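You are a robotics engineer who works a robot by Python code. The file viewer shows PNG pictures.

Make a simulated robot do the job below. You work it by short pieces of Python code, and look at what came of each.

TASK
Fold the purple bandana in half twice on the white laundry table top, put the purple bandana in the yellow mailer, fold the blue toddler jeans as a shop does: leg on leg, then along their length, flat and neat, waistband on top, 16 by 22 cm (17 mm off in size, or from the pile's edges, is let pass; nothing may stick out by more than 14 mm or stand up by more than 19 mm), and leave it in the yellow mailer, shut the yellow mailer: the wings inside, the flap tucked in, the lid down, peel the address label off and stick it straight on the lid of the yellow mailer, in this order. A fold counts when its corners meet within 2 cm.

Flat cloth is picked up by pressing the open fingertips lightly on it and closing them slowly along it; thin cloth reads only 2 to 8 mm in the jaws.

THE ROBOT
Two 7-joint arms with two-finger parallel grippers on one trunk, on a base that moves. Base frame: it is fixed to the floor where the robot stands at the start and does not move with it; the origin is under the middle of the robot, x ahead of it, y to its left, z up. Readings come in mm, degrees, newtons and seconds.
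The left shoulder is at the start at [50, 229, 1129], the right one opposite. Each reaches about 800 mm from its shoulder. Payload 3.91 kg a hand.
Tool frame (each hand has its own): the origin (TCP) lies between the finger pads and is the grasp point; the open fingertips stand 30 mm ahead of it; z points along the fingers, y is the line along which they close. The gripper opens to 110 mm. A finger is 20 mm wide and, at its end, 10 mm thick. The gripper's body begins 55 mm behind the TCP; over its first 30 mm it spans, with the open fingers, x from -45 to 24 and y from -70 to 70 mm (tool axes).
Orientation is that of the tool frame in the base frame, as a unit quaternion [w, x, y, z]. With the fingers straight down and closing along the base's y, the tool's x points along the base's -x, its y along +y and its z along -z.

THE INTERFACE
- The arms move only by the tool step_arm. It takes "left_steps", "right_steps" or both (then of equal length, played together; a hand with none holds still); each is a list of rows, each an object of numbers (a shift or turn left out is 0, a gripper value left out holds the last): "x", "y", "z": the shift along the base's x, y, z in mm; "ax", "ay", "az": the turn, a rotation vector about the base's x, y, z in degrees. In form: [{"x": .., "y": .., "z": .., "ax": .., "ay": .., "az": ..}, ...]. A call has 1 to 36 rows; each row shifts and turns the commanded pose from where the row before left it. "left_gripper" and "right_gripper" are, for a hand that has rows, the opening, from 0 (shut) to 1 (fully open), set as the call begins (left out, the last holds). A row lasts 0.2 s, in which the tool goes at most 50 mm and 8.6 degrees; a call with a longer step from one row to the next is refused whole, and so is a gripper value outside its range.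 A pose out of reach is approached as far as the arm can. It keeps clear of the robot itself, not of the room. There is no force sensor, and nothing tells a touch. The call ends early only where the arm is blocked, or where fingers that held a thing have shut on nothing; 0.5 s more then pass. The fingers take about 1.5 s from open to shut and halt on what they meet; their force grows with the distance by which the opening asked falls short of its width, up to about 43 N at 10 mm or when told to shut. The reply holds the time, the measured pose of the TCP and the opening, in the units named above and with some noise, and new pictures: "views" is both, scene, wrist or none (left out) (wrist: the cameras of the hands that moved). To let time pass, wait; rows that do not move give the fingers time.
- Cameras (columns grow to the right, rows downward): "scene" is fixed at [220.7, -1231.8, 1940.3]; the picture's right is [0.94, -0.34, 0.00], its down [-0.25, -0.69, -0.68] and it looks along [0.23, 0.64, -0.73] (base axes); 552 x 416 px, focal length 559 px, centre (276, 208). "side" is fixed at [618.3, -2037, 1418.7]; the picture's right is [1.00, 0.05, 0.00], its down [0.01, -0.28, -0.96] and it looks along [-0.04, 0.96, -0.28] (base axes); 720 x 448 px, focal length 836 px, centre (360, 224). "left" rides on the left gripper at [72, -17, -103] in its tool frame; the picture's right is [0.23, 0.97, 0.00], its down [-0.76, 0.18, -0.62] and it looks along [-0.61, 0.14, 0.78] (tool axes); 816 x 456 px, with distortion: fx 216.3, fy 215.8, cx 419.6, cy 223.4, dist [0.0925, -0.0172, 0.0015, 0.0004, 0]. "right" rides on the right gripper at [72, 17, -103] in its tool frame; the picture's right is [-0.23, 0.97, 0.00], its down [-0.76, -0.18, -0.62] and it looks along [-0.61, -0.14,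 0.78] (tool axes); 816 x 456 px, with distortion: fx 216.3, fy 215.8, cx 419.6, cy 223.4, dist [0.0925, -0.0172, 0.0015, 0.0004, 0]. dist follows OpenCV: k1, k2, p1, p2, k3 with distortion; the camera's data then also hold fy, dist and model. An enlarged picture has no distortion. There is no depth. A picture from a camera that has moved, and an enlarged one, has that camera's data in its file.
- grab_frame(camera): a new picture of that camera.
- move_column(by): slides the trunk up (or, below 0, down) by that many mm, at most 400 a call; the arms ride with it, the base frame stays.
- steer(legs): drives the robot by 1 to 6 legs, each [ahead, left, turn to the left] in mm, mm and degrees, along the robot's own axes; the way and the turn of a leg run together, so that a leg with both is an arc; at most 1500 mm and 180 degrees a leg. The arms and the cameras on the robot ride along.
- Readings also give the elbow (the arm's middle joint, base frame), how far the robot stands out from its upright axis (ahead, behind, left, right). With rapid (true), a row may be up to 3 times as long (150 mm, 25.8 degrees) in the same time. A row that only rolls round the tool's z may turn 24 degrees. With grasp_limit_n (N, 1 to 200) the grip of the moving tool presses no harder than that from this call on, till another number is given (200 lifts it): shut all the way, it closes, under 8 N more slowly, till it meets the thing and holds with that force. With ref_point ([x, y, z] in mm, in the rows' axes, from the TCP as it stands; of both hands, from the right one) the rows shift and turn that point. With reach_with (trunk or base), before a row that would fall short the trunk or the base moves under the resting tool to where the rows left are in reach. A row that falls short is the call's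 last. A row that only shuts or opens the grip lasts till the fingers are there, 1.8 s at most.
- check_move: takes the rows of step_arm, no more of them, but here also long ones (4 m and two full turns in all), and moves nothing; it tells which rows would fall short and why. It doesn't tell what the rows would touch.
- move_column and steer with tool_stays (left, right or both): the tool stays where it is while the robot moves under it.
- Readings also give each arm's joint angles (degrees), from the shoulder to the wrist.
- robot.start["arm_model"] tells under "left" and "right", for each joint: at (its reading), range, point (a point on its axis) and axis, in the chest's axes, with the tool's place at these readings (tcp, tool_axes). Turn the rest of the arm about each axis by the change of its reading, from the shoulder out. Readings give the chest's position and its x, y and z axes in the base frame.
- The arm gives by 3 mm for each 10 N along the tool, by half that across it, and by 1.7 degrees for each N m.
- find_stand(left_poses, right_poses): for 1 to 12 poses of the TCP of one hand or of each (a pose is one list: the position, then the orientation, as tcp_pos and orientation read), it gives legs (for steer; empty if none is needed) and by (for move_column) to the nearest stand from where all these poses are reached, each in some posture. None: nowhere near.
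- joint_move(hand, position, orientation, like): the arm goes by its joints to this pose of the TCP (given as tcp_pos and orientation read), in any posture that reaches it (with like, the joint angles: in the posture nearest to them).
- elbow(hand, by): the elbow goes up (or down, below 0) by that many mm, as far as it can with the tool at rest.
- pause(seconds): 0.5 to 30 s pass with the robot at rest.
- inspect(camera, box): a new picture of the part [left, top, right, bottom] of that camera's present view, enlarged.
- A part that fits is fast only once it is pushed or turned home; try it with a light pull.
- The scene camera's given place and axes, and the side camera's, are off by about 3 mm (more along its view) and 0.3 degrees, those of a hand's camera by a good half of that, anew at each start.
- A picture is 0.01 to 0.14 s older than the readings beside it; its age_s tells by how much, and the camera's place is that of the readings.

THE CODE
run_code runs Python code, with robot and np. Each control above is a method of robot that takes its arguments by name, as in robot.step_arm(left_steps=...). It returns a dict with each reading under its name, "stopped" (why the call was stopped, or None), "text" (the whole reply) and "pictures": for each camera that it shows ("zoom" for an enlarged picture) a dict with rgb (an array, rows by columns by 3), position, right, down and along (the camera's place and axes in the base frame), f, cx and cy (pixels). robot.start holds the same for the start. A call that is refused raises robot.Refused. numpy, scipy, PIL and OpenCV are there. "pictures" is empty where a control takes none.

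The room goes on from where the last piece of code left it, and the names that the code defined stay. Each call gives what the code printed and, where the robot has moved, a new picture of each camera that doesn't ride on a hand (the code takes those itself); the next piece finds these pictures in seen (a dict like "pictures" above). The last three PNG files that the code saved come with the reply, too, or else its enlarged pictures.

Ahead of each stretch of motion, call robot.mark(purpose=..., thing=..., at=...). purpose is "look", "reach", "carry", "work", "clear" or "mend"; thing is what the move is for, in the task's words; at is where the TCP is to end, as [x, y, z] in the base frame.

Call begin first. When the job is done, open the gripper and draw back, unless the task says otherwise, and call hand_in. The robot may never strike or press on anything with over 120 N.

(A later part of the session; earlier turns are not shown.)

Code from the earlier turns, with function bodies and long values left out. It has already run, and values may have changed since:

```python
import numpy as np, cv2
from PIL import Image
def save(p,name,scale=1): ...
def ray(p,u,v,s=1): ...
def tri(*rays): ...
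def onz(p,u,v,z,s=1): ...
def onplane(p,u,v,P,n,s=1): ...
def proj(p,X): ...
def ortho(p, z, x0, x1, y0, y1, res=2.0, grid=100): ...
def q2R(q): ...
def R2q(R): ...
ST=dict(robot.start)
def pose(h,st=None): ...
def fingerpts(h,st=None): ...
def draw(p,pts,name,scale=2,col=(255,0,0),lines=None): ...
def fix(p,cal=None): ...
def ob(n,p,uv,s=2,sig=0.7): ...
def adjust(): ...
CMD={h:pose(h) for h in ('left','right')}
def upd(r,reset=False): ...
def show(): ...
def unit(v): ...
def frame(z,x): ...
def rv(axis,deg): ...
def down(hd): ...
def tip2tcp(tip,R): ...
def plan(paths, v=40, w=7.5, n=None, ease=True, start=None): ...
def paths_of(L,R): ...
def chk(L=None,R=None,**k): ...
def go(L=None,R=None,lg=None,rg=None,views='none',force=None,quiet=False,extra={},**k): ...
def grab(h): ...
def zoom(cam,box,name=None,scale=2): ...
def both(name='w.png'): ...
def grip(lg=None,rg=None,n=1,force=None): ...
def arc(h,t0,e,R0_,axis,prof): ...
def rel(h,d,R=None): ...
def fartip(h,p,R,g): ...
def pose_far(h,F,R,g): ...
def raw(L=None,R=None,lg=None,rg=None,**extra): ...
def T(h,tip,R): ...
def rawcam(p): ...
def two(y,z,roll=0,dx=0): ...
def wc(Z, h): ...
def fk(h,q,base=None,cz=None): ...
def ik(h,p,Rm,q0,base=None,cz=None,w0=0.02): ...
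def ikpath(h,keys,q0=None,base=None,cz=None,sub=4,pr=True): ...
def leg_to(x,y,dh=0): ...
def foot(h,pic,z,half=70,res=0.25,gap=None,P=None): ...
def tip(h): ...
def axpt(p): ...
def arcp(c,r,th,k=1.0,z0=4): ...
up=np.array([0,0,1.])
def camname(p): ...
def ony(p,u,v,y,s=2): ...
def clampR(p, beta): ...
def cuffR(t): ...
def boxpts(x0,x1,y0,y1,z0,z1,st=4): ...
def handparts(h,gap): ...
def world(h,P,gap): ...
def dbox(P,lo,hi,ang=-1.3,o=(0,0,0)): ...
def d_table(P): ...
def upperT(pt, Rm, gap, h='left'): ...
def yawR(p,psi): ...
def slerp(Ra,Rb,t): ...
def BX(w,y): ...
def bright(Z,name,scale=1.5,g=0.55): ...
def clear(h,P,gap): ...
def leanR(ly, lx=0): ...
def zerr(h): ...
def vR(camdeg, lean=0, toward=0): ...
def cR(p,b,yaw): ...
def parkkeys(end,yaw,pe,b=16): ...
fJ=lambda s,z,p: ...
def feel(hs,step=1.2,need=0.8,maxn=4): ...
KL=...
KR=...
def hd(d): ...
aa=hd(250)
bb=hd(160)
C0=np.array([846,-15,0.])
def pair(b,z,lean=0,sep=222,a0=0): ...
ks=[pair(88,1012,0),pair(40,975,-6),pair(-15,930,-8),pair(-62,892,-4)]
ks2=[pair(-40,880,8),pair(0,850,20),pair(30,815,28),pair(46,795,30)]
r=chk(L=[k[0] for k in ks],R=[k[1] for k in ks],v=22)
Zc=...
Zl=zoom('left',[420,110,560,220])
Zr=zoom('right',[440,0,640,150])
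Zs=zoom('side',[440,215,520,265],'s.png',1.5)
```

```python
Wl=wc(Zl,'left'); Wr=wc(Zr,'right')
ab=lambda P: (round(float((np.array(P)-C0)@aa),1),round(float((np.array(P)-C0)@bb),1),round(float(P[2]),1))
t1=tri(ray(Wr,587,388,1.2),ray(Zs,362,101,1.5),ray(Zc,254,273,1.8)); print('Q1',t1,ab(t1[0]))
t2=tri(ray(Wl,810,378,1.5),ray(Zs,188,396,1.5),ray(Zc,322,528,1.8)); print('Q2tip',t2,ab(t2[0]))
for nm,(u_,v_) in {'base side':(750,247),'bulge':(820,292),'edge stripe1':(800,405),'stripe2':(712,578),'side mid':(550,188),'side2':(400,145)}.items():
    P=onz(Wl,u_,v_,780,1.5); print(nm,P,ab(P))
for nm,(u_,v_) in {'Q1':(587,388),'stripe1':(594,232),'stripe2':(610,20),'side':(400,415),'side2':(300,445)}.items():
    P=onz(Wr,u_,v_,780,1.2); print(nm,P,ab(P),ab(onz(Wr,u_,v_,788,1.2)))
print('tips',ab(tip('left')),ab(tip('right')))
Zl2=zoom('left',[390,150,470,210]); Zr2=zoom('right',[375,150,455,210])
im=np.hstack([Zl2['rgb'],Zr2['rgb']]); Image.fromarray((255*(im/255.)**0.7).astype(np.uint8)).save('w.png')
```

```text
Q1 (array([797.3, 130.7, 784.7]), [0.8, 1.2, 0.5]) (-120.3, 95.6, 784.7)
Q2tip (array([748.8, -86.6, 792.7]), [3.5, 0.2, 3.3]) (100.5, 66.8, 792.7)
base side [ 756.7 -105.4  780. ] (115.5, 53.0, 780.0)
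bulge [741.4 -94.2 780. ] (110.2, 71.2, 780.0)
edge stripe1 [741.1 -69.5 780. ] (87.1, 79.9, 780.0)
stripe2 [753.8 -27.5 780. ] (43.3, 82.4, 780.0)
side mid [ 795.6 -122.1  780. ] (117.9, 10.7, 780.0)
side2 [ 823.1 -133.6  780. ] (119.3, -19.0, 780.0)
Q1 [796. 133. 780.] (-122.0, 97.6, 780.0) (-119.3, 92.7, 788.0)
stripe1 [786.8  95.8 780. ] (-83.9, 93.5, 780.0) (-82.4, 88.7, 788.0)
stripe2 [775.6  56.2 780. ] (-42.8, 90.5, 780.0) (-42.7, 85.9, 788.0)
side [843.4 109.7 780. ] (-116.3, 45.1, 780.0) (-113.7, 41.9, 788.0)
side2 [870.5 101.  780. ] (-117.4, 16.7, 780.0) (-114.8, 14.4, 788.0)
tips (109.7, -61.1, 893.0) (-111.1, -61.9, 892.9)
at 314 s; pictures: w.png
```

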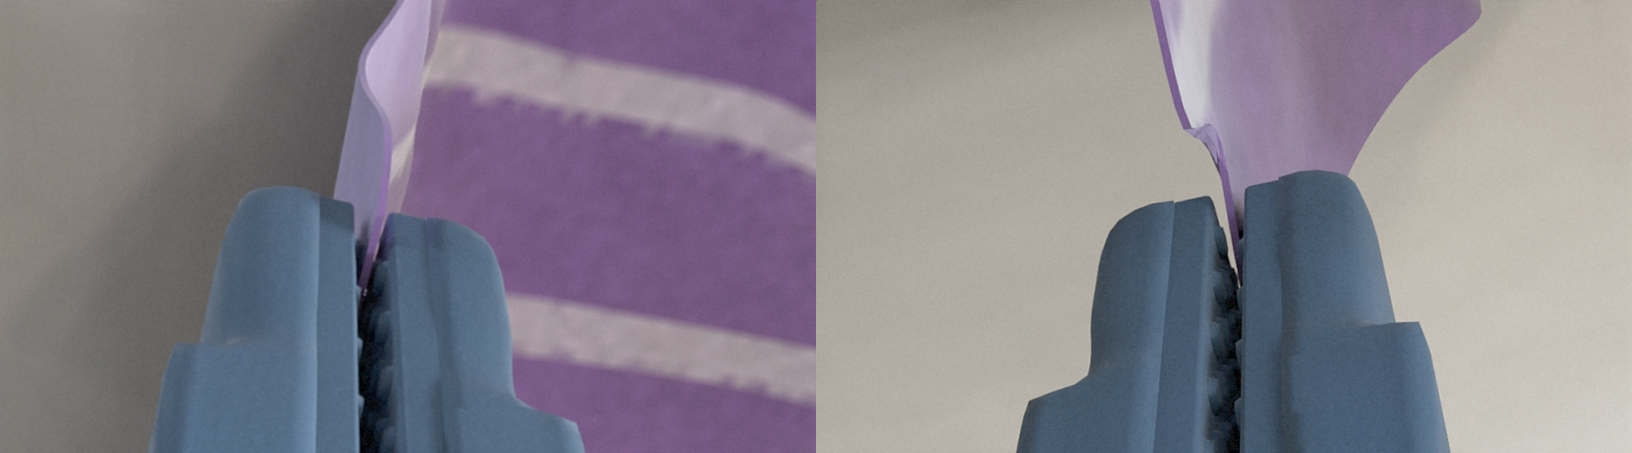

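```python
def P_(a,b,z): return C0+aa*a+bb*b+up*z
def Rl(l,cam=250): return vR(cam,abs(l),160 if l>0 else 340)
KL=[T('left',P_(109,-20,875),Rl(3)),T('left',P_(104,18,828),Rl(3)),T('left',P_(97,38,788),Rl(0)),T('left',P_(101,56,784),Rl(-2)),T('left',P_(106,70,783),Rl(-2))]
KR=[T('right',P_(-110,-12,880),Rl(8)),T('right',P_(-110,30,845),Rl(18)),T('right',P_(-109,54,812),Rl(25)),T('right',P_(-108,70,798),Rl(28)),T('right',P_(-108,83,792),Rl(30))]
print(clear('left',KL[-1],2),clear('left',T('left',P_(106,78,779),Rl(-2)),20),clear('right',KR[-1],20))
robot.mark(purpose='work',thing='purple bandana',at=list(KL[-1][0]))
r=chk(L=KL,R=KR,v=18)
if 'every row' in r['text']:
    go(L=KL,R=KR,v=18)
    Zl=zoom('left',[310,100,550,290]); Zr=zoom('right',[310,60,550,250])
    im=np.hstack([Zl['rgb'],Zr['rgb']]); Image.fromarray((255*(im/255.)**0.7).astype(np.uint8)).save('w.png')
    Zs=zoom('side',[430,205,520,265],'s.png',1.5)
```

```text
{'wall-y': (30, 'rail'), 'wall+y': (176, 'rail'), 'front': (11, 'rail'), 'lid': (194, 'rail'), 'disp': (71, 'cam')} {'wall-y': (29, 'rail'), 'wall+y': (172, 'rail'), 'front': (6, 'rail'), 'lid': (186, 'rail'), 'disp': (63, 'cam')} {'wall-y': (174, 'cam'), 'wall+y': (5, 'rail'), 'front': (7, 'rail'), 'lid': (145, 'wrist'), 'disp': (223, 'cam')}
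13 rows: every row is in reach
left [748.3 -88.8 813.2] err [-0.2  0.7  0.9] [ 0.2 -0.1  0.2] gap 1.7 elb [894.0, -339.9, 1098.0] q [66.5, -11.1, -98.1, 48.8, -107.1, 71.2, 135.1]
right [793.  122.8 825.3] err [ 0.7  1.1 -0.3] [-0.1 -0.  -0.1] gap 1.7 elb [960.9, 241.1, 1120.0] q [64.8, 44.5, -91.7, 65.3, -79.0, 88.1, -52.1]
t 317.9 base [1221.0, -195.0, 179.5] chest [1219.7, -193.0, 1220.2] out [570.0, 300.0, 300.0, 490.0] stopped None
at 318 s; pictures: scene, side, w.png, s.png
```

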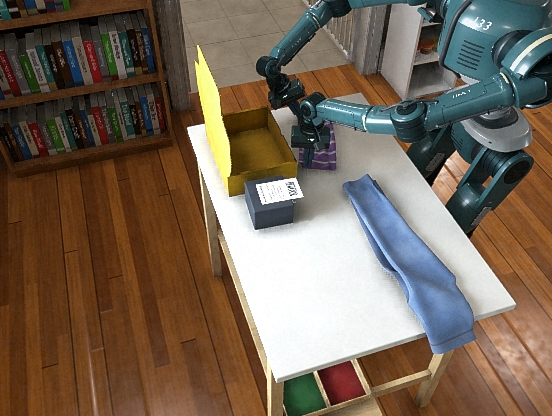

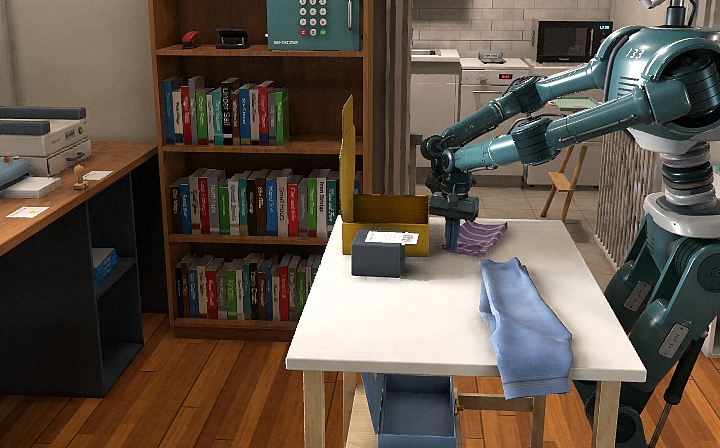

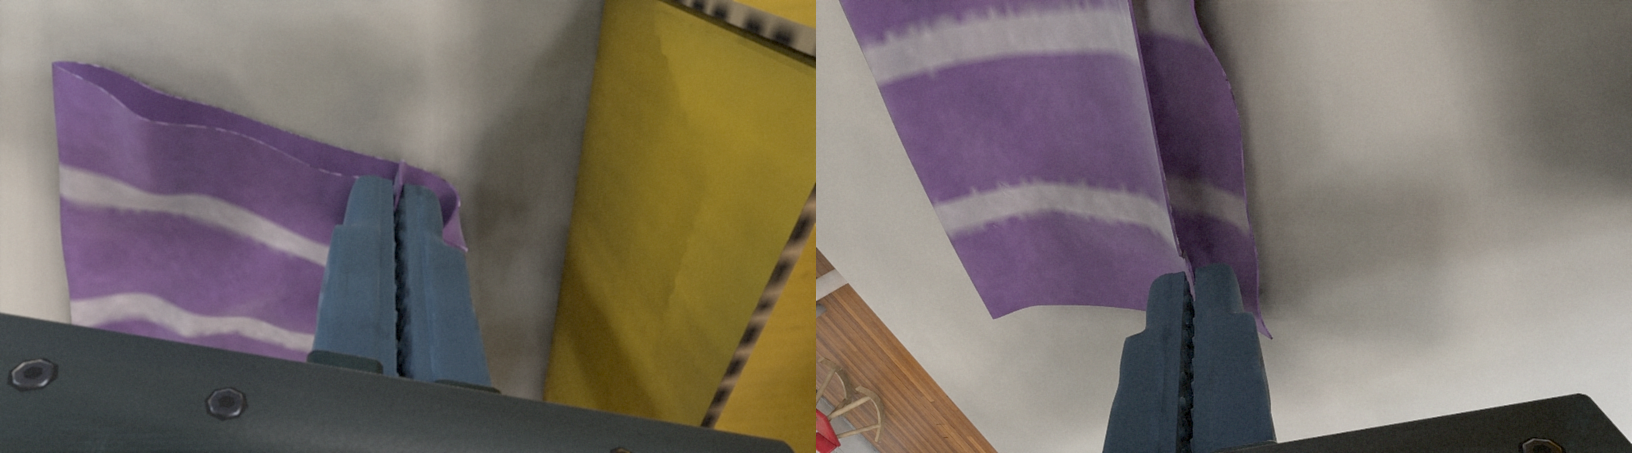

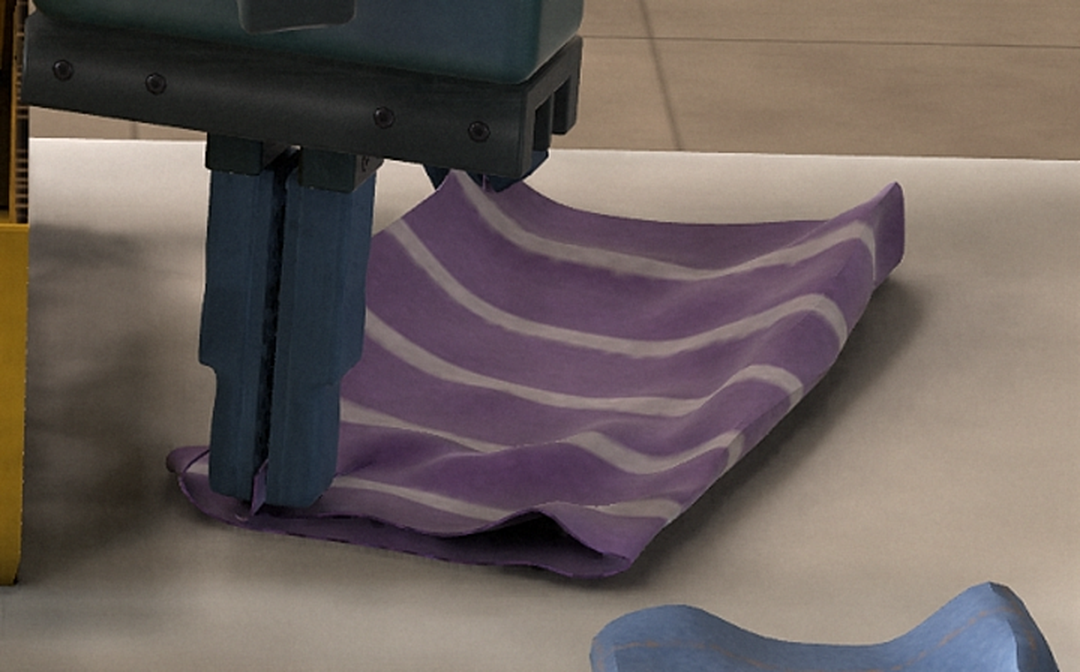

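```python
Wl=wc(Zl,'left'); Wr=wc(Zr,'right')
for nm,(u_,v_,z_) in {'lower side':(330,148,779),'lower side2':(200,105,779),'top side':(330,172,783),'top side2':(200,124,783),'curl bulge':(458,192,784),'curl tip':(466,250,793),'crease':(55,62,782)}.items():
    P=onz(Wl,u_,v_,z_); print('L',nm,P,ab(P))
for nm,(u_,v_,z_) in {'Q1':(1271-816,338,784),'edge stripe1':(1247-816,215,780),'stripe2':(1200-816,25,780),'top side':(1100-816,306,783),'crease':(995-816,318,792)}.items():
    P=onz(Wr,u_,v_,z_); print('R',nm,P,ab(P))
print('tips',ab(tip('left')),ab(tip('right')))
```

```text
L lower side [ 758.9 -107.9  779. ] (117.1, 50.1, 779.0)
L lower side2 [ 791.  -124.2  779. ] (121.4, 14.3, 779.0)
L top side [ 759.6 -102.6  783. ] (111.9, 51.2, 783.0)
L top side2 [ 791.2 -120.6  783. ] (118.0, 15.4, 783.0)
L curl bulge [723.8 -92.  784. ] (114.2, 88.5, 784.0)
L curl tip [723.1 -77.5 793. ] (100.8, 94.1, 793.0)
L crease [ 821.5 -139.9  782. ] (125.7, -19.7, 782.0)
R Q1 [794.1 135.4 784. ] (-123.6, 100.2, 784.0)
R edge stripe1 [784.3 100.6 780. ] (-87.5, 97.5, 780.0)
R stripe2 [772.4  59.4 780. ] (-44.7, 94.6, 780.0)
R top side [854.8 108.5 783. ] (-119.1, 34.0, 783.0)
R crease [904.2  95.3 792. ] (-123.6, -17.0, 792.0)
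tips (105.3, 70.4, 783.9) (-109.2, 82.7, 791.7)
at 318 s; pictures: none, as the robot has not moved
```

```python
Zl2=zoom('left',[420,150,520,240]); bright(Zl2,'l.png',1.3,0.6)
Zs2=zoom('side',[438,238,468,260]); bright(Zs2,'s.png',1.3,0.6)
Zc2=zoom('scene',[290,145,325,178]); bright(Zc2,'c.png',1.5,0.6)
```

```text
at 318 s; pictures: l.png, s.png, c.png
```

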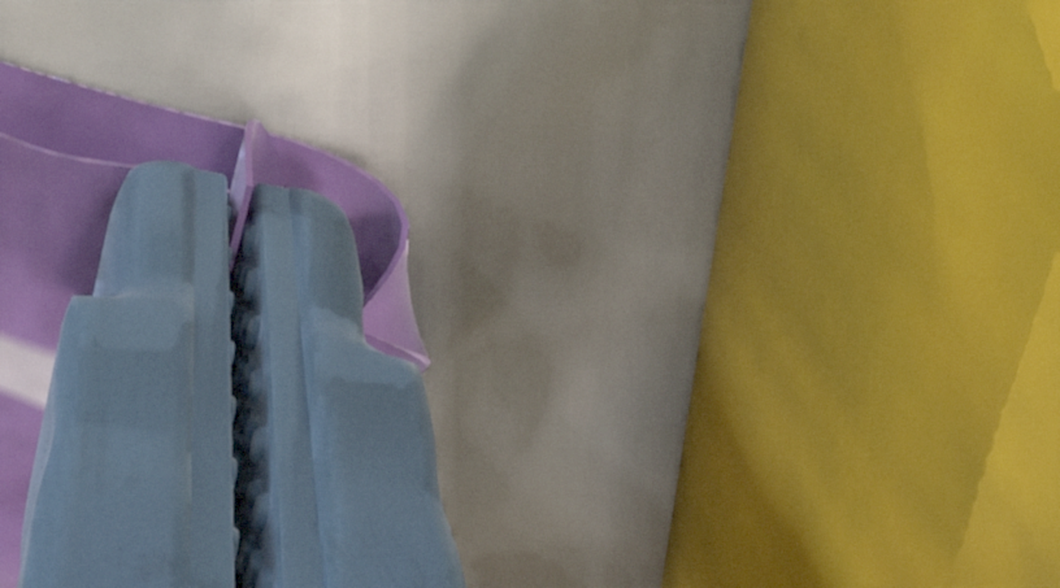

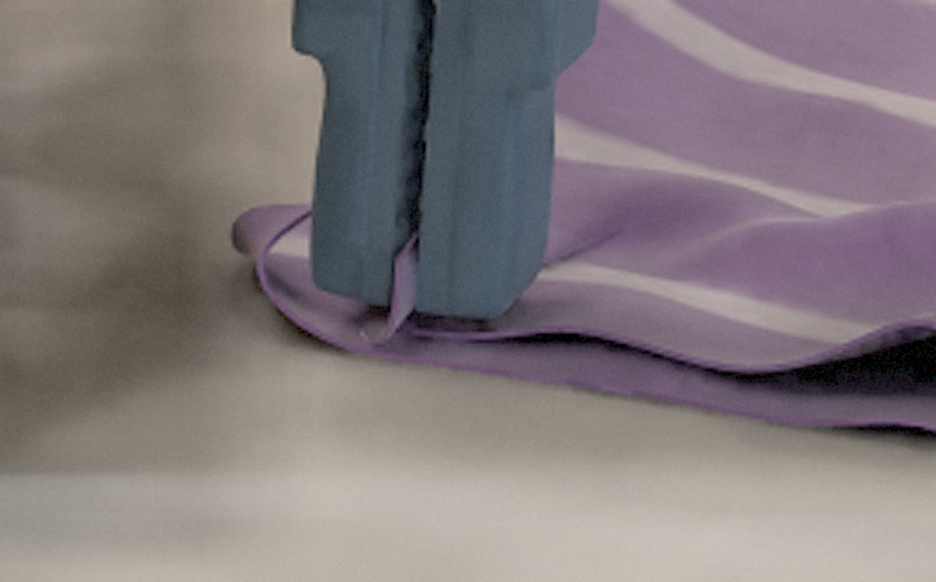

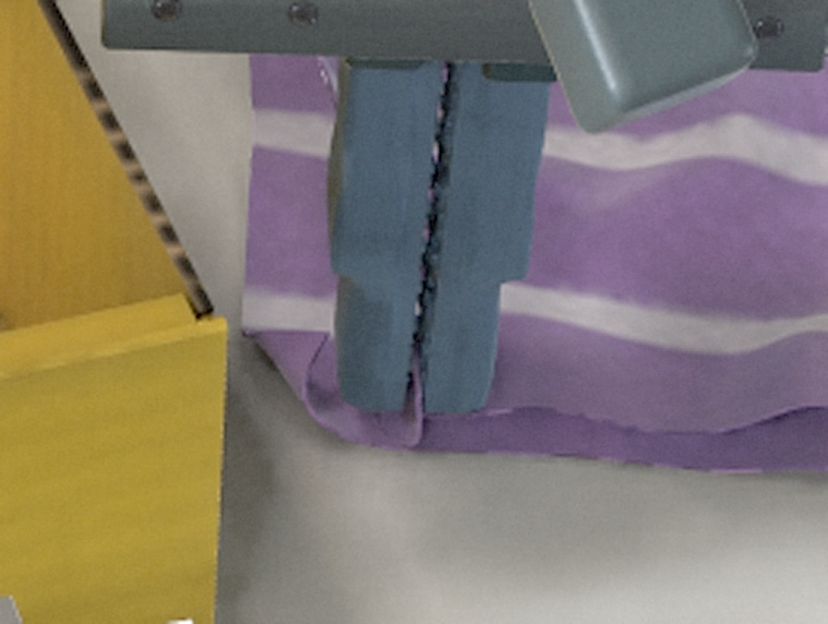

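```python
RW=vR(284,1.5,14); uo=hd(194)
robot.mark(purpose='work',thing='purple bandana',at=list(T('left',P_(98,67,780),RW)[0]+uo*11))
k=T('left',P_(98,67,783.5),RW); print(clear('left',(k[0]+uo*11-up*4,RW),24))
go(L=[k,T('left',P_(98,67,779.6),RW)],R=[T('right',P_(-108,86,792),Rl(30)),T('right',P_(-108,87,791),Rl(30))],v=8,quiet=True); print(zerr('left'))
if zerr('left')<1.1: go(L=[rel('left',(0,0,-1))],quiet=True); print(zerr('left'))
Z0=zoom('left',[380,130,560,260])
raw(L=[rel('left',uo*10.5)]*3,lg=23)
Zl2=zoom('left',[380,130,560,260])
im=np.hstack([Z0['rgb'],Zl2['rgb']]); Image.fromarray((255*(im/255.)**0.65).astype(np.uint8)).save('w.png')
Zs2=zoom('side',[432,236,468,262]); bright(Zs2,'s.png',1.3,0.6)
```

```text
{'wall-y': (8, 'rail'), 'wall+y': (171, 'back'), 'front': (7, 'rail'), 'lid': (189, 'rail'), 'disp': (58, 'rail')}
2.7102802507333763
left [743.5 -83.9 810.5] err [-0.1  1.1  1.6] [ 0.  -0.   0.1] gap 22.4 elb [901.0, -323.9, 1094.0] q [65.1, -14.2, -95.9, 42.8, -108.8, 72.6, 166.0]
right [789.  124.3 824.2] err [ 0.4  1.2 -0.4] [-0.1 -0.  -0.1] gap 1.7 elb [959.2, 238.0, 1118.0] q [64.8, 43.7, -91.7, 63.7, -79.0, 88.3, -53.0]
t 320.4 base [1221.0, -195.0, 179.5] chest [1219.8, -193.1, 1220.2] out [570.0, 300.0, 300.0, 490.0] stopped None
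at 320 s; pictures: scene, side, w.png, s.png
```

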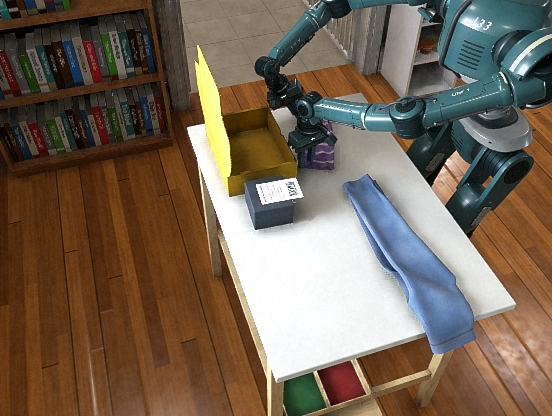

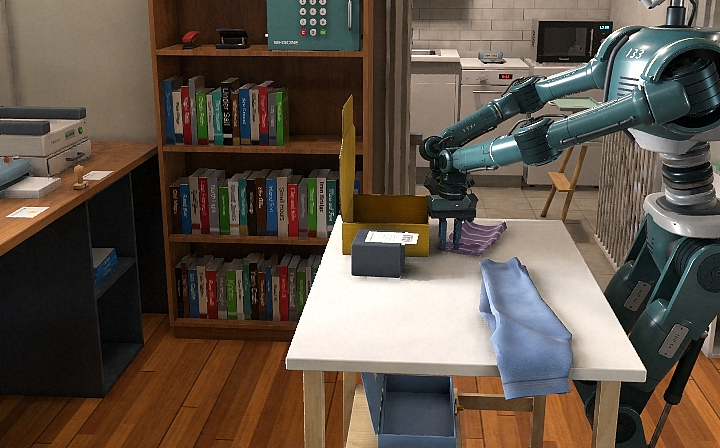

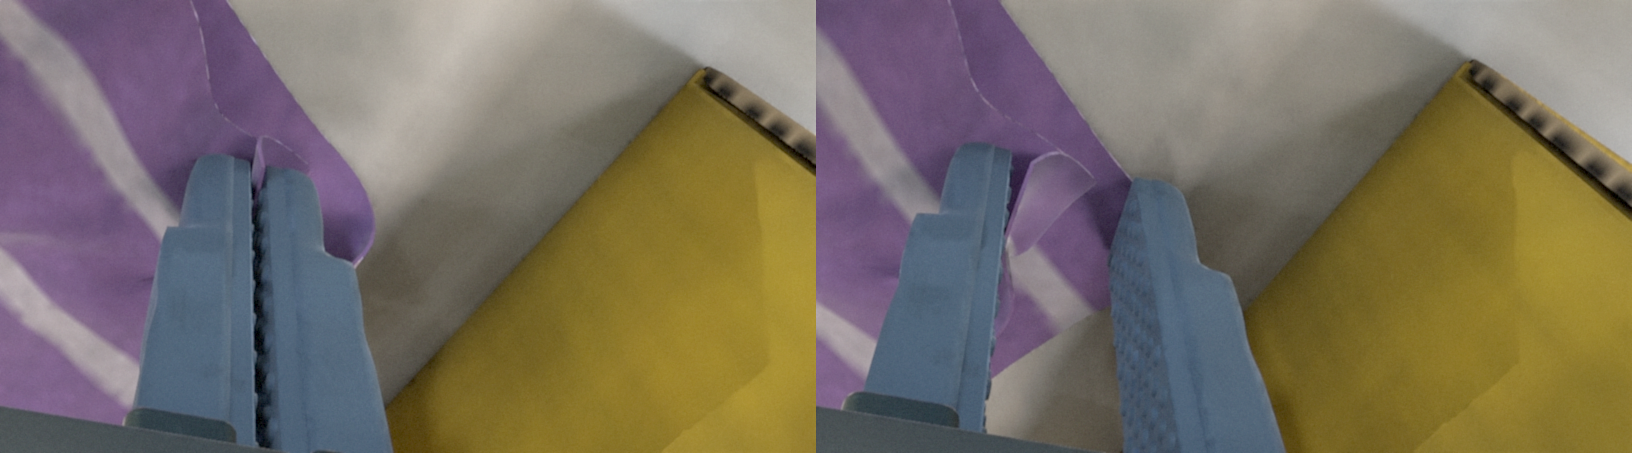

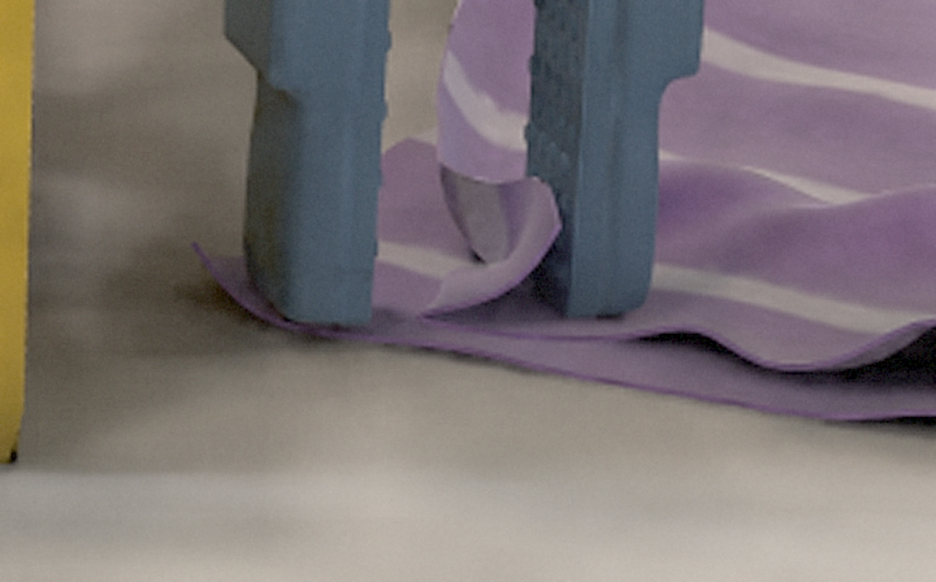

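```python
robot.mark(purpose='work',thing='purple bandana',at=list(CMD['left'][0]+uo*18+up*5))
RW2=vR(272,3,2)
p0=CMD['left'][0]
k1=(p0+uo*5+up*1.0,CMD['left'][1]); k2=(p0+uo*6+up*4.5,CMD['left'][1])
t_=tip('left')+uo*19; t_[2]=783.3
k3=T('left',t_,vR(280,3,10))
print(clear('left',k3,23))
go(L=[rel('left',(0,0,4.0)),k3],v=6,quiet=True)
Zl2=zoom('left',[350,120,560,270]); bright(Zl2,'l.png',1.4,0.65)
Zs2=zoom('side',[430,234,470,264]); bright(Zs2,'s.png',1.3,0.6); show()
```

```text
{'wall-y': (13, 'rail'), 'wall+y': (172, 'back'), 'front': (2, 'f+'), 'lid': (174, 'rail'), 'disp': (52, 'rail')}
left [725.5 -86.8 813.3] err [-0.4  1.6  0.7] [ 0.1 -0.3  0.2] gap 22.4 elb [902.0, -316.2, 1097.9] q [65.8, -15.8, -95.7, 37.8, -108.3, 71.6, 158.7]
right [788.9 124.6 824.2] err [ 0.3  1.5 -0.4] [-0.1 -0.  -0.1] gap 1.7 elb [958.9, 237.9, 1119.0] q [64.9, 43.7, -91.7, 63.7, -79.0, 88.3, -53.0]
t 321.9 base [1221.0, -195.0, 179.5] chest [1219.6, -193.0, 1220.2] out [570.0, 300.0, 300.0, 490.0] stopped None
at 322 s; pictures: scene, side, l.png, s.png
```

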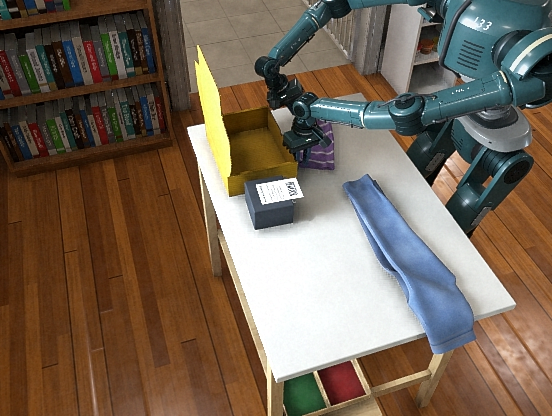

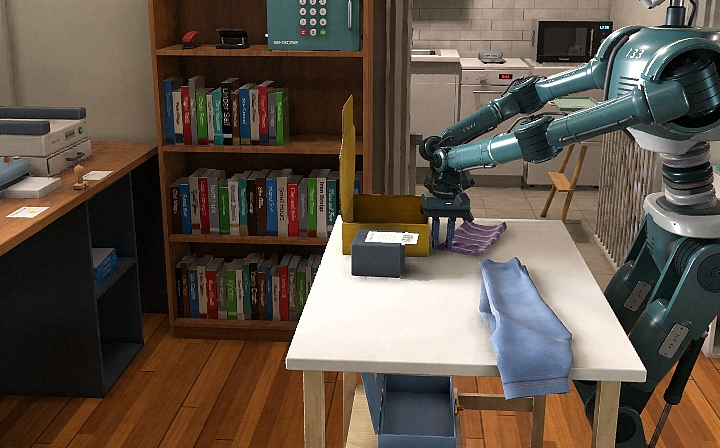

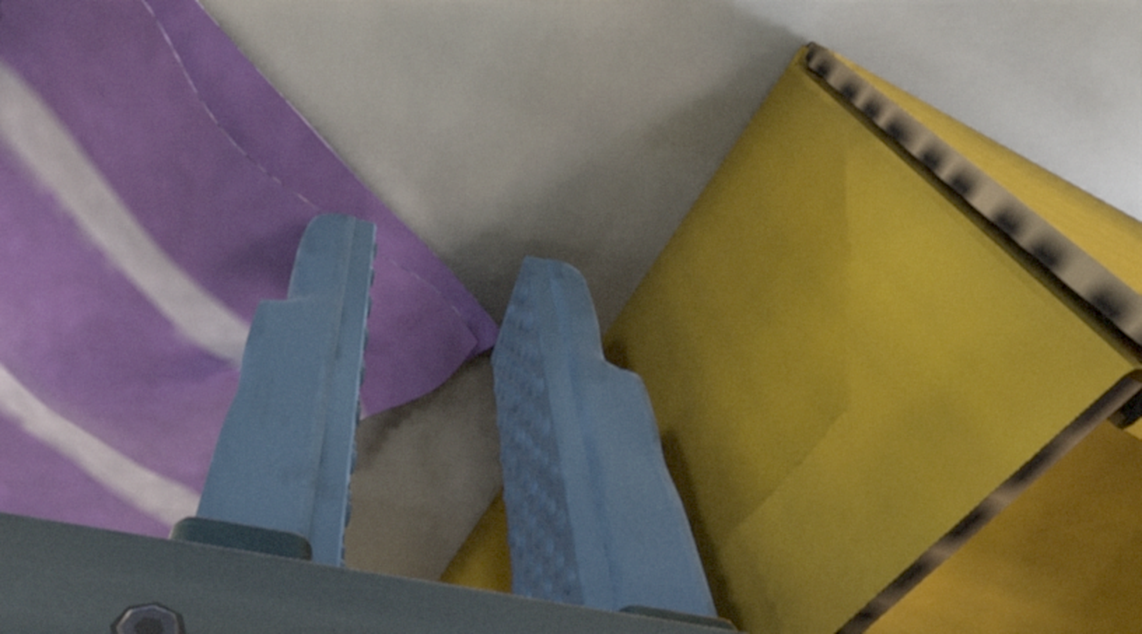

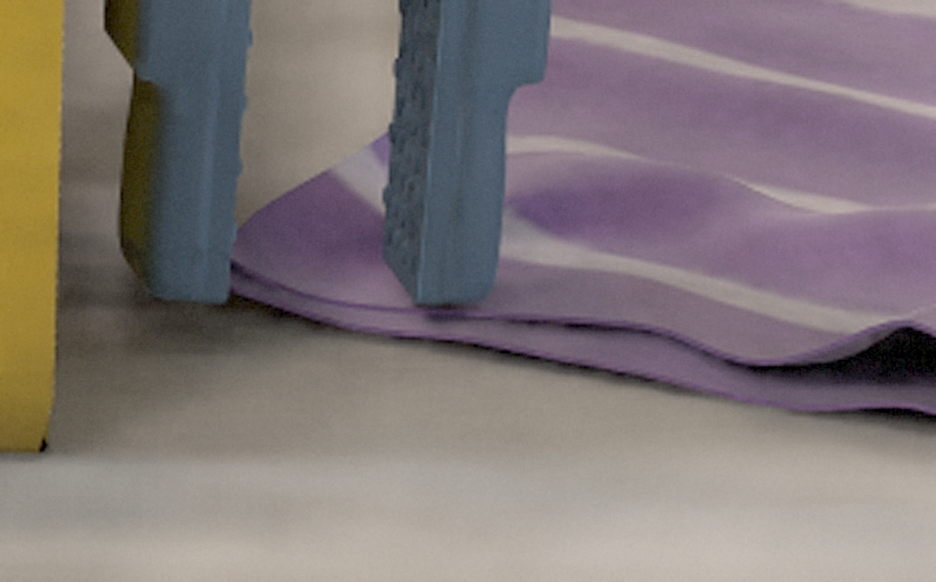

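```python
for lean in (15,25):
    print('lean',lean)
    Rq=vR(160,lean,340)
    ikpath('left',[T('left',P_(40,0,860),vR(215,10,340)),T('left',P_(-108,-8,840),Rq),T('left',P_(-108,-8,781),Rq),T('left',P_(0,-8,890),Rq),T('left',P_(108,-8,785),Rq)])
Rq=vR(160)
ikpath('right',[T('right',P_(-110,86,850),vR(205)),T('right',P_(-110,86,781),Rq),T('right',P_(0,86,890),Rq),T('right',P_(108,88,785),Rq)])
zr=CMD['right'][1][:,2]
robot.mark(purpose='clear',thing='purple bandana',at=[805,118,900])
raw(R=[rel('right',(0,0,2))],rg=15)
KL=[rel('left',(3,0,14)),T('left',P_(70,50,850),vR(245,4,340)),T('left',P_(10,-10,880),vR(200,12,340))]
KR=[rel('right',-zr*14+up*4),T('right',P_(-112,88,835),vR(220,12,160)),T('right',P_(-114,80,860),vR(175,0,160))]
r=chk(L=KL,R=KR,v=30)
if 'every row' in r['text']:
    go(L=KL,R=KR,v=30)
    Zl=zoom('left',[200,0,640,290]); Zr=zoom('right',[180,0,620,290])
    im=np.vstack([Zl['rgb'],Zr['rgb']]); Image.fromarray((255*(im/255.)**0.7).astype(np.uint8)).resize((1224,1359)).save('w.png')
```

```text
lean 15
left [841. -53. 889.] q [  72.   -8.  -98.   82. -117.   79.  129.] err 0.0 0.0 elb [ 881. -361. 1123.]
left [901.  83. 868.] q [  53.  -20.  -90.   74. -142.   78.   73.] err 28.6 10.2 elb [ 944. -297. 1047.]
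left [901.  83. 809.] q [  44.  -20.  -90.   67. -150.   72.   70.] err 30.4 10.4 elb [ 973. -297. 1015.]
left [864. -19. 918.] q [  72.  -13.  -96.   84. -122.   84.   80.] err 0.0 0.0 elb [ 887. -335. 1126.]
left [ 827. -120.  813.] q [  67.    4. -107.   88. -128.   68.   77.] err 0.0 0.0 elb [ 884. -421. 1096.]
lean 25
left [841. -53. 889.] q [  72.   -8.  -98.   82. -117.   79.  129.] err 0.0 0.0 elb [ 881. -361. 1123.]
left [906.  81. 866.] q [  46.  -20.  -90.   76. -158.   80.   75.] err 23.2 8.3 elb [ 965. -297. 1023.]
left [906.  81. 807.] q [  42.  -20.  -93.   69. -161.   71.   74.] err 24.5 8.4 elb [ 982. -297. 1007.]
left [869. -21. 916.] q [  72.  -11. -100.   91. -133.   83.   88.] err 0.0 0.0 elb [ 885. -341. 1125.]
left [ 832. -122.  811.] q [  68.    4. -113.   94. -142.   66.   89.] err 0.0 0.0 elb [ 883. -426. 1099.]
right [804. 119. 888.] q [  69.   63.  -91.  105. -104.   74.   18.] err 0.0 0.0 elb [1027.  303. 1164.]
right [804. 119. 819.] q [  60.   59.  -89.   97. -110.   67.   62.] err 0.0 0.0 elb [1021.  290. 1130.]
right [767.  16. 928.] q [  77.   46.  -91.  101. -101.   81.   75.] err 0.0 0.0 elb [ 953.  247. 1167.]
right [728. -85. 823.] q [  69.   23.  -97.   76. -106.   71.   76.] err 0.0 0.0 elb [ 901.  140. 1114.]
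left [725.4 -87.2 813.4] err [-0.5  1.2  0.8] [ 0.1 -0.3  0.2] gap 22.4 elb [901.9, -317.2, 1098.2] q [65.8, -15.6, -95.7, 38.1, -108.3, 71.6, 158.8]
right [789.  124.1 826.4] err [ 0.4  1.  -0.2] [-0.1 -0.  -0.1] gap 14.6 elb [959.1, 238.9, 1120.1] q [65.0, 43.9, -91.6, 64.1, -79.0, 88.5, -52.8]
t 322.6 base [1221.0, -195.0, 179.5] chest [1219.6, -193.0, 1220.2] out [570.0, 300.0, 300.0, 490.0] stopped None
14 rows: every row is in reach
left [861.1 -26.8 909.3] err [-0.2  1.7  0.7] [ 0.1 -0.1 -0. ] gap 22.4 elb [876.9, -333.8, 1154.9] q [78.4, -12.2, -102.3, 83.0, -112.1, 76.8, 121.2]
right [811.6 122.3 898.1] err [0.3 1.1 0.5] [-0.1  0.1 -0.2] gap 14.6 elb [1032.0, 310.0, 1172.1] q [71.7, 64.8, -92.1, 107.6, -103.5, 74.5, 49.4]
t 325.9 base [1221.0, -195.0, 179.5] chest [1219.6, -193.1, 1219.6] out [510.0, 300.0, 300.0, 560.0] stopped None
at 326 s; pictures: scene, side, w.png
```

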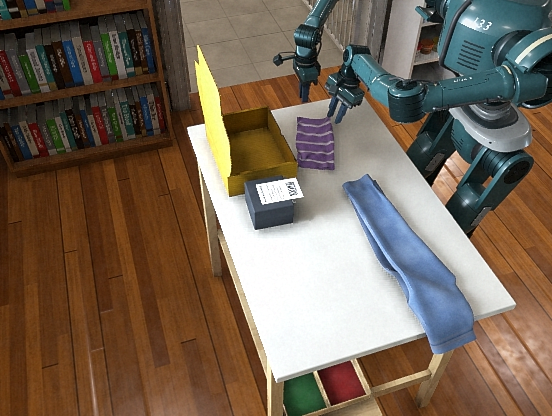

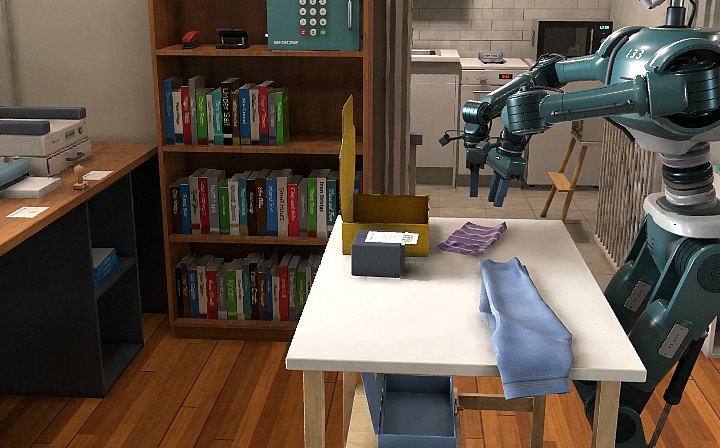

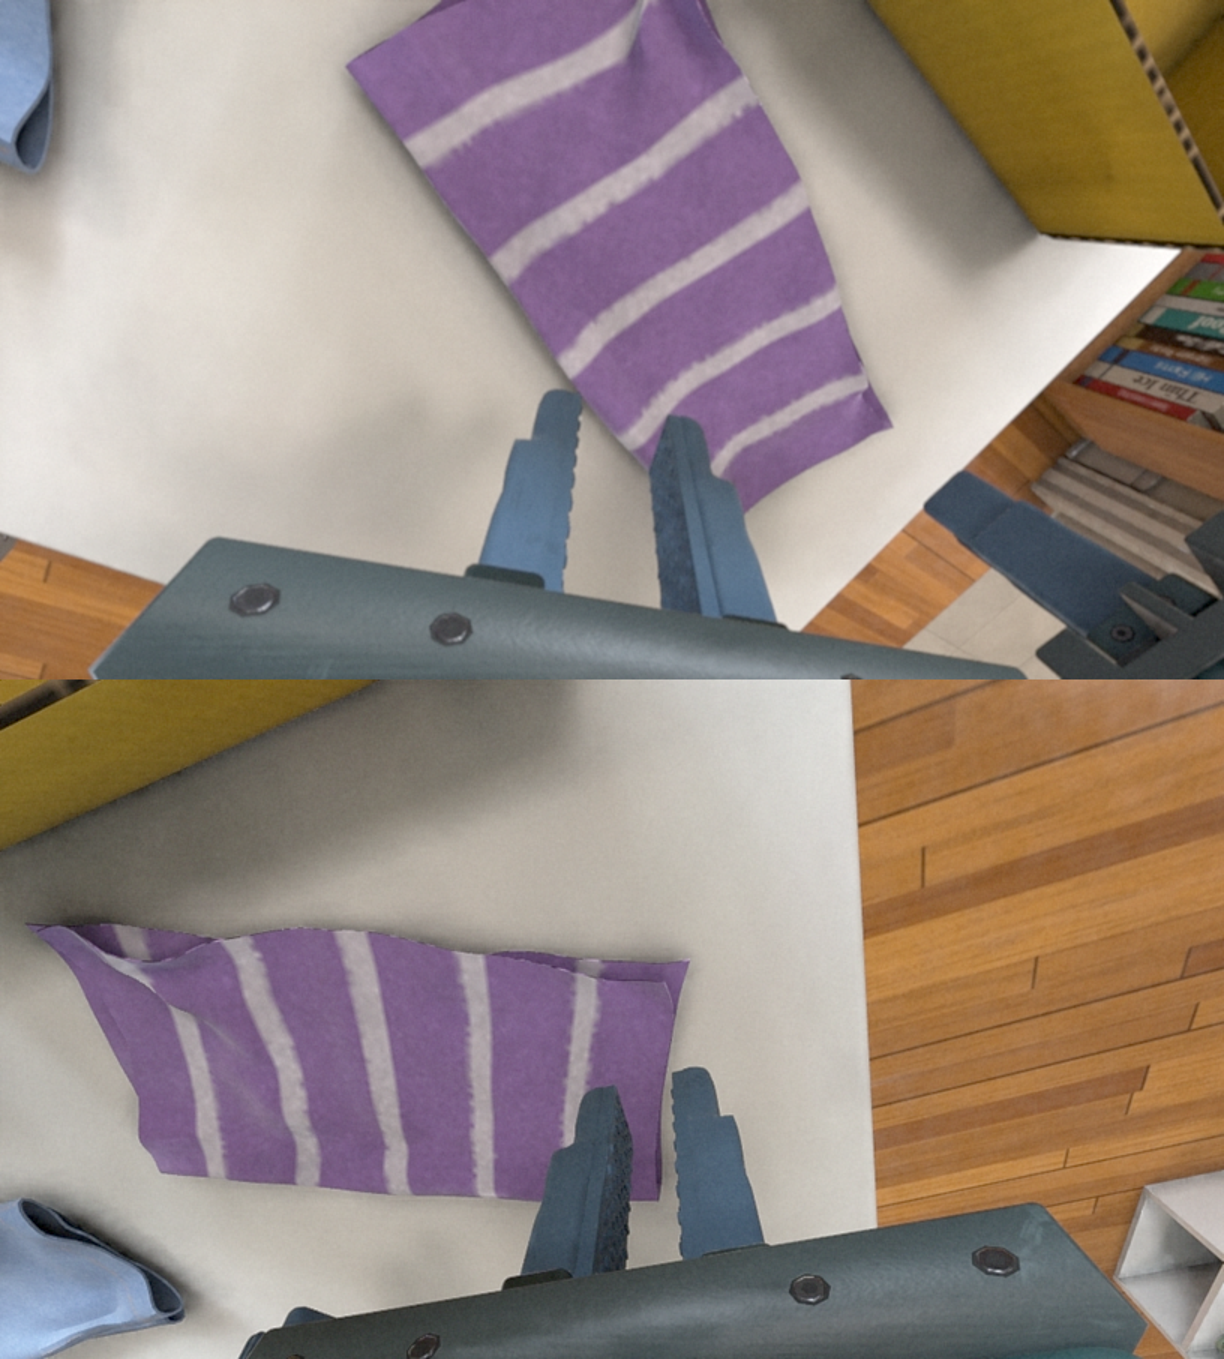

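```python
Wl=wc(Zl,'left'); Wr=wc(Zr,'right')
for nm,(u_,v_,z_) in {'Q1':(689,962,783),'P1':(666,983,786),'E+low':(658,1200,780),'E+top':(656,1185,790),'P2':(40,932,786),'Q2':(27,924,784),'E-':(163,1172,782),'lowside+':(668,1070,779),'topside+':(662,1100,782)}.items():
    P=onz(Wr,u_,v_-680,z_,1.5); print('R',nm,P,ab(P))
for nm,(u_,v_,z_) in {'E-':(346,68,782),'Q1':(892,427,783),'crease mid':(530,315,784),'crease+':(630,455,786)}.items():
    P=onz(Wl,u_,v_,z_,1.5); print('L',nm,P,ab(P))
def tryst(head,cz,y0=-30):
    base=[1221,-195,head]; out=[]
    Rq=vR(160,24,340); Rr=vR(160)
    L=[T('left',P_(-108,-8,781),Rq),T('left',P_(0,-8,890),Rq),T('left',P_(108,-8,785),Rq),T('left',(720,-110,1000),vR(120,24,300)),T('left',(560,y0-48,915),vR(90,24,270)),T('left',(630,y0-48,790),vR(90,24,270))]
    R=[T('right',P_(-110,86,781),Rr),T('right',P_(0,86,890),Rr),T('right',P_(108,88,785),Rr),T('right',(672,-27,1000),vR(120)),T('right',(560,y0+48,915),vR(90)),T('right',(630,y0+48,790),vR(90))]
    for h,K in (('left',L),('right',R)):
        q=np.array(ST[h+'_joint angles']); es=[]
        for p,Rm in K:
            q,ep,er=ik(h,p,Rm,q,base,cz); es.append(round(ep+3*er))
        out.append(es)
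    q,ep,er=ik('left',*T('left',(861,-738,800),cR(35,16,6)),[57,72,-120,42,6,74,-61],base,cz)
    print(head,cz,y0,out,round(ep+3*er))
for head in (179,172,166):
    for cz in (1220,1140):
        tryst(head,cz)
tryst(172,1140,-55); tryst(172,1080,-55)
```

```text
R Q1 [794.9 140.2 783. ] (-128.4, 101.1, 783.0)
R P1 [798.6 130.  786. ] (-120.0, 94.1, 786.0)
R E+low [902.5  92.9 780. ] (-120.7, -16.2, 780.0)
R E+top [885.7  97.3 790. ] (-119.1, 1.1, 790.0)
R P2 [711.1 -77.3 786. ] (104.7, 105.5, 786.0)
R Q2 [707.5 -81.3 784. ] (109.7, 107.5, 784.0)
R E- [ 807.6 -131.5  782. ] (122.6, -3.8, 782.0)
R lowside+ [835.8 119.3 779. ] (-122.7, 55.5, 779.0)
R topside+ [847.3 112.8 782. ] (-120.5, 42.5, 782.0)
L E- [ 814.3 -141.   782. ] (129.2, -13.3, 782.0)
L Q1 [801.2 140.2 783. ] (-130.5, 95.2, 783.0)
L crease mid [851.3 -51.5 784. ] (32.5, -17.5, 784.0)
L crease+ [883.6  22.4 786. ] (-48.0, -22.5, 786.0)
179 1220 -30 [[48, 0, 0, 0, 52, 25], [0, 0, 0, 0, 7, 0]] 1
179 1140 -30 [[48, 0, 0, 0, 44, 0], [0, 0, 0, 0, 2, 0]] 0
172 1220 -30 [[19, 0, 0, 0, 24, 0], [0, 0, 0, 0, 34, 0]] 0
172 1140 -30 [[16, 0, 0, 0, 16, 0], [0, 0, 0, 0, 29, 0]] 0
166 1220 -30 [[0, 0, 0, 0, 1, 0], [0, 0, 0, 0, 57, 18]] 0
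166 1140 -30 [[0, 0, 0, 0, 0, 0], [0, 0, 0, 0, 52, 0]] 0
172 1140 -55 [[16, 0, 0, 0, 7, 0], [0, 0, 0, 0, 30, 0]] 0
172 1080 -55 [[18, 0, 0, 0, 7, 0], [0, 0, 0, 0, 33, 0]] 0
at 326 s; pictures: none, as the robot has not moved
```

```python
from scipy.spatial import cKDTree
def hh(PL,PR,gl=22,gr=22):
    A=world('left',PL,gl); B=world('right',PR,gr)
    return min((round(float(cKDTree(b).query(a)[0].min())),ka,kb) for ka,a in A.items() for kb,b in B.items())
for ll,lr in [(20,0),(24,0),(24,5),(20,8),(16,10),(28,0)]:
    print(ll,lr,hh(T('left',P_(-108,-2,783),vR(160,ll,340)),T('right',P_(-110,86,781),vR(160,lr,160))))
```

```text
20 0 (1, 'cam', 'wrist')
24 0 (7, 'cam', 'wrist')
24 5 (20, 'cam', 'wrist')
20 8 (17, 'cam', 'wrist')
16 10 (11, 'cam', 'wrist')
28 0 (17, 'cam', 'wrist')
at 326 s; pictures: none, as the robot has not moved
```

```python
robot.mark(purpose='reach',thing='purple bandana',at=list(CMD['right'][0]))
r=robot.steer(legs=[[0,0,-12]],tool_stays='both'); upd(r,True); print(r['text'][:300]); show()
r=robot.move_column(by=-60,tool_stays='both'); upd(r,True); print(r['text'][:200]); show()
```

```text
time: 328.2
left_tcp_pos: [861.0, -26.5, 909.1]
left_orientation: [-0.088, -0.178, 0.979, 0.053]
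left_finger_gap: 22.4
left_joint angles: [78.6, -10.3, -102.2, 84.5, -112.3, 76.9, 122.4]
left_elbow: [869.1, -332.9, 1156.1]
right_tcp_pos: [811.5, 122.8, 897.2]
right_orientation: [-0.001, 0.045, 0.999
left [861.  -26.5 909.1] err [0. 0. 0.] [0. 0. 0.] gap 22.4 elb [869.1, -332.9, 1156.1] q [78.6, -10.3, -102.2, 84.5, -112.3, 76.9, 122.4]
right [811.5 122.8 897.2] err [0. 0. 0.] [0. 0. 0.] gap 14.6 elb [1035.1, 307.8, 1168.1] q [71.9, 61.9, -91.9, 105.9, -103.4, 75.2, 48.7]
t 328.2 base [1217.4, -193.2, 177.6] chest [1219.7, -193.1, 1219.6] out [520.0, 300.0, 300.0, 560.0] stopped stopped in leg 1: the robot was blocked (the scanner: something stands in the base's way); the commanded pose is now the measured one
time: 329.9
left_tcp_pos: [860.6, -26.7, 909.7]
left_orientation: [-0.089, -0.178, 0.979, 0.053]
left_finger_gap: 22.4
left_joint angles: [84.6, -9.4, -96.7, 88.1, -106.9, 82.1, 122.5]
left_elbow: [86
left [860.6 -26.7 909.7] err [0. 0. 0.] [0. 0. 0.] gap 22.4 elb [863.0, -337.0, 1129.1] q [84.6, -9.4, -96.7, 88.1, -106.9, 82.1, 122.5]
right [811.5 122.8 897.6] err [0. 0. 0.] [0. 0. 0.] gap 14.6 elb [1039.8, 314.0, 1129.1] q [78.4, 64.2, -89.2, 109.7, -98.0, 82.5, 48.8]
t 329.9 base [1217.4, -193.2, 177.6] chest [1219.7, -193.2, 1159.2] out [520.0, 300.0, 300.0, 560.0] stopped None
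at 330 s; pictures: scene, side
```

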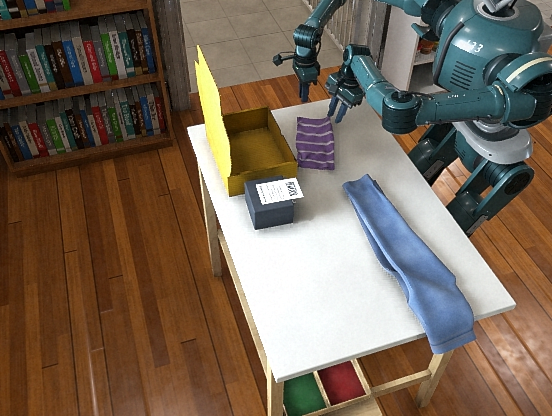

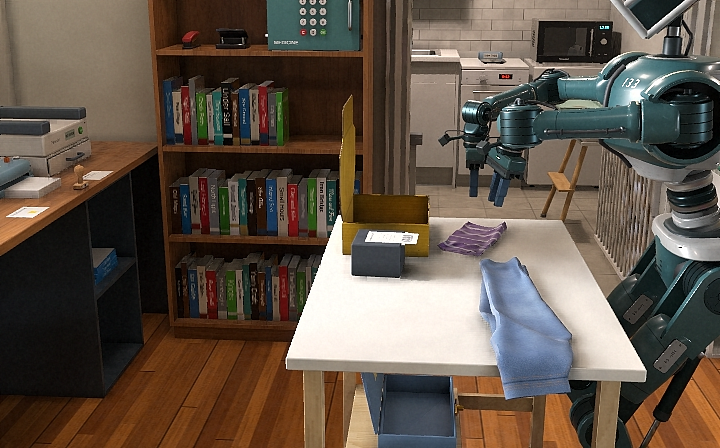

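```python
print(ST['robot x, y, heading'],ST['chest position'],ST['chest axes'])
P,Rt,pts=fk('left',ST['left_joint angles']); print(P,pose('left')[0])
for da in (0,15,30,45,60):
    row=[]
    for ll in (22,30,38):
        q,ep,er=ik('left',*T('left',P_(-108+da,-2,783),vR(160,ll,340)),[60,-15,-95,75,-140,75,80]); row.append((round(ep+3*er),q.round(0)[[1,4]].tolist()))
    print(da,row)
for cam in (150,140,130):
    q,ep,er=ik('left',*T('left',P_(-104,0,783),vR(cam,25,cam+180)),[60,-15,-95,75,-140,75,80]); print(cam,round(ep+3*er),q.round(0))
Zs=zoom('side',[340,330,720,448],'s.png',1.8)
```

```text
[1217.4, -193.2, 177.6] [1219.7, -193.2, 1159.2] [[-0.9992, 0.0411, 0.0], [-0.0411, -0.9992, 0.0], [0.0, 0.0, 1.0]]
[858.08725648 -26.63183147 909.40278227] [860.6 -26.7 909.7]
0 [(43, [-20.0, -151.0]), (36, [-20.0, -161.0]), (36, [-20.0, -161.0])]
15 [(29, [-20.0, -150.0]), (22, [-20.0, -161.0]), (22, [-20.0, -161.0])]
30 [(16, [-20.0, -149.0]), (8, [-20.0, -161.0]), (8, [-20.0, -161.0])]
45 [(2, [-20.0, -148.0]), (0, [-20.0, -148.0]), (0, [-20.0, -156.0])]
60 [(0, [-18.0, -136.0]), (0, [-18.0, -145.0]), (0, [-18.0, -153.0])]
150 23 [  50.  -20.  -90.   75. -153.   79.   67.]
140 10 [  51.  -20.  -90.   74. -150.   77.   57.]
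130 0 [  60.  -20.  -97.   73. -138.   70.   53.]
at 330 s; pictures: s.png
```

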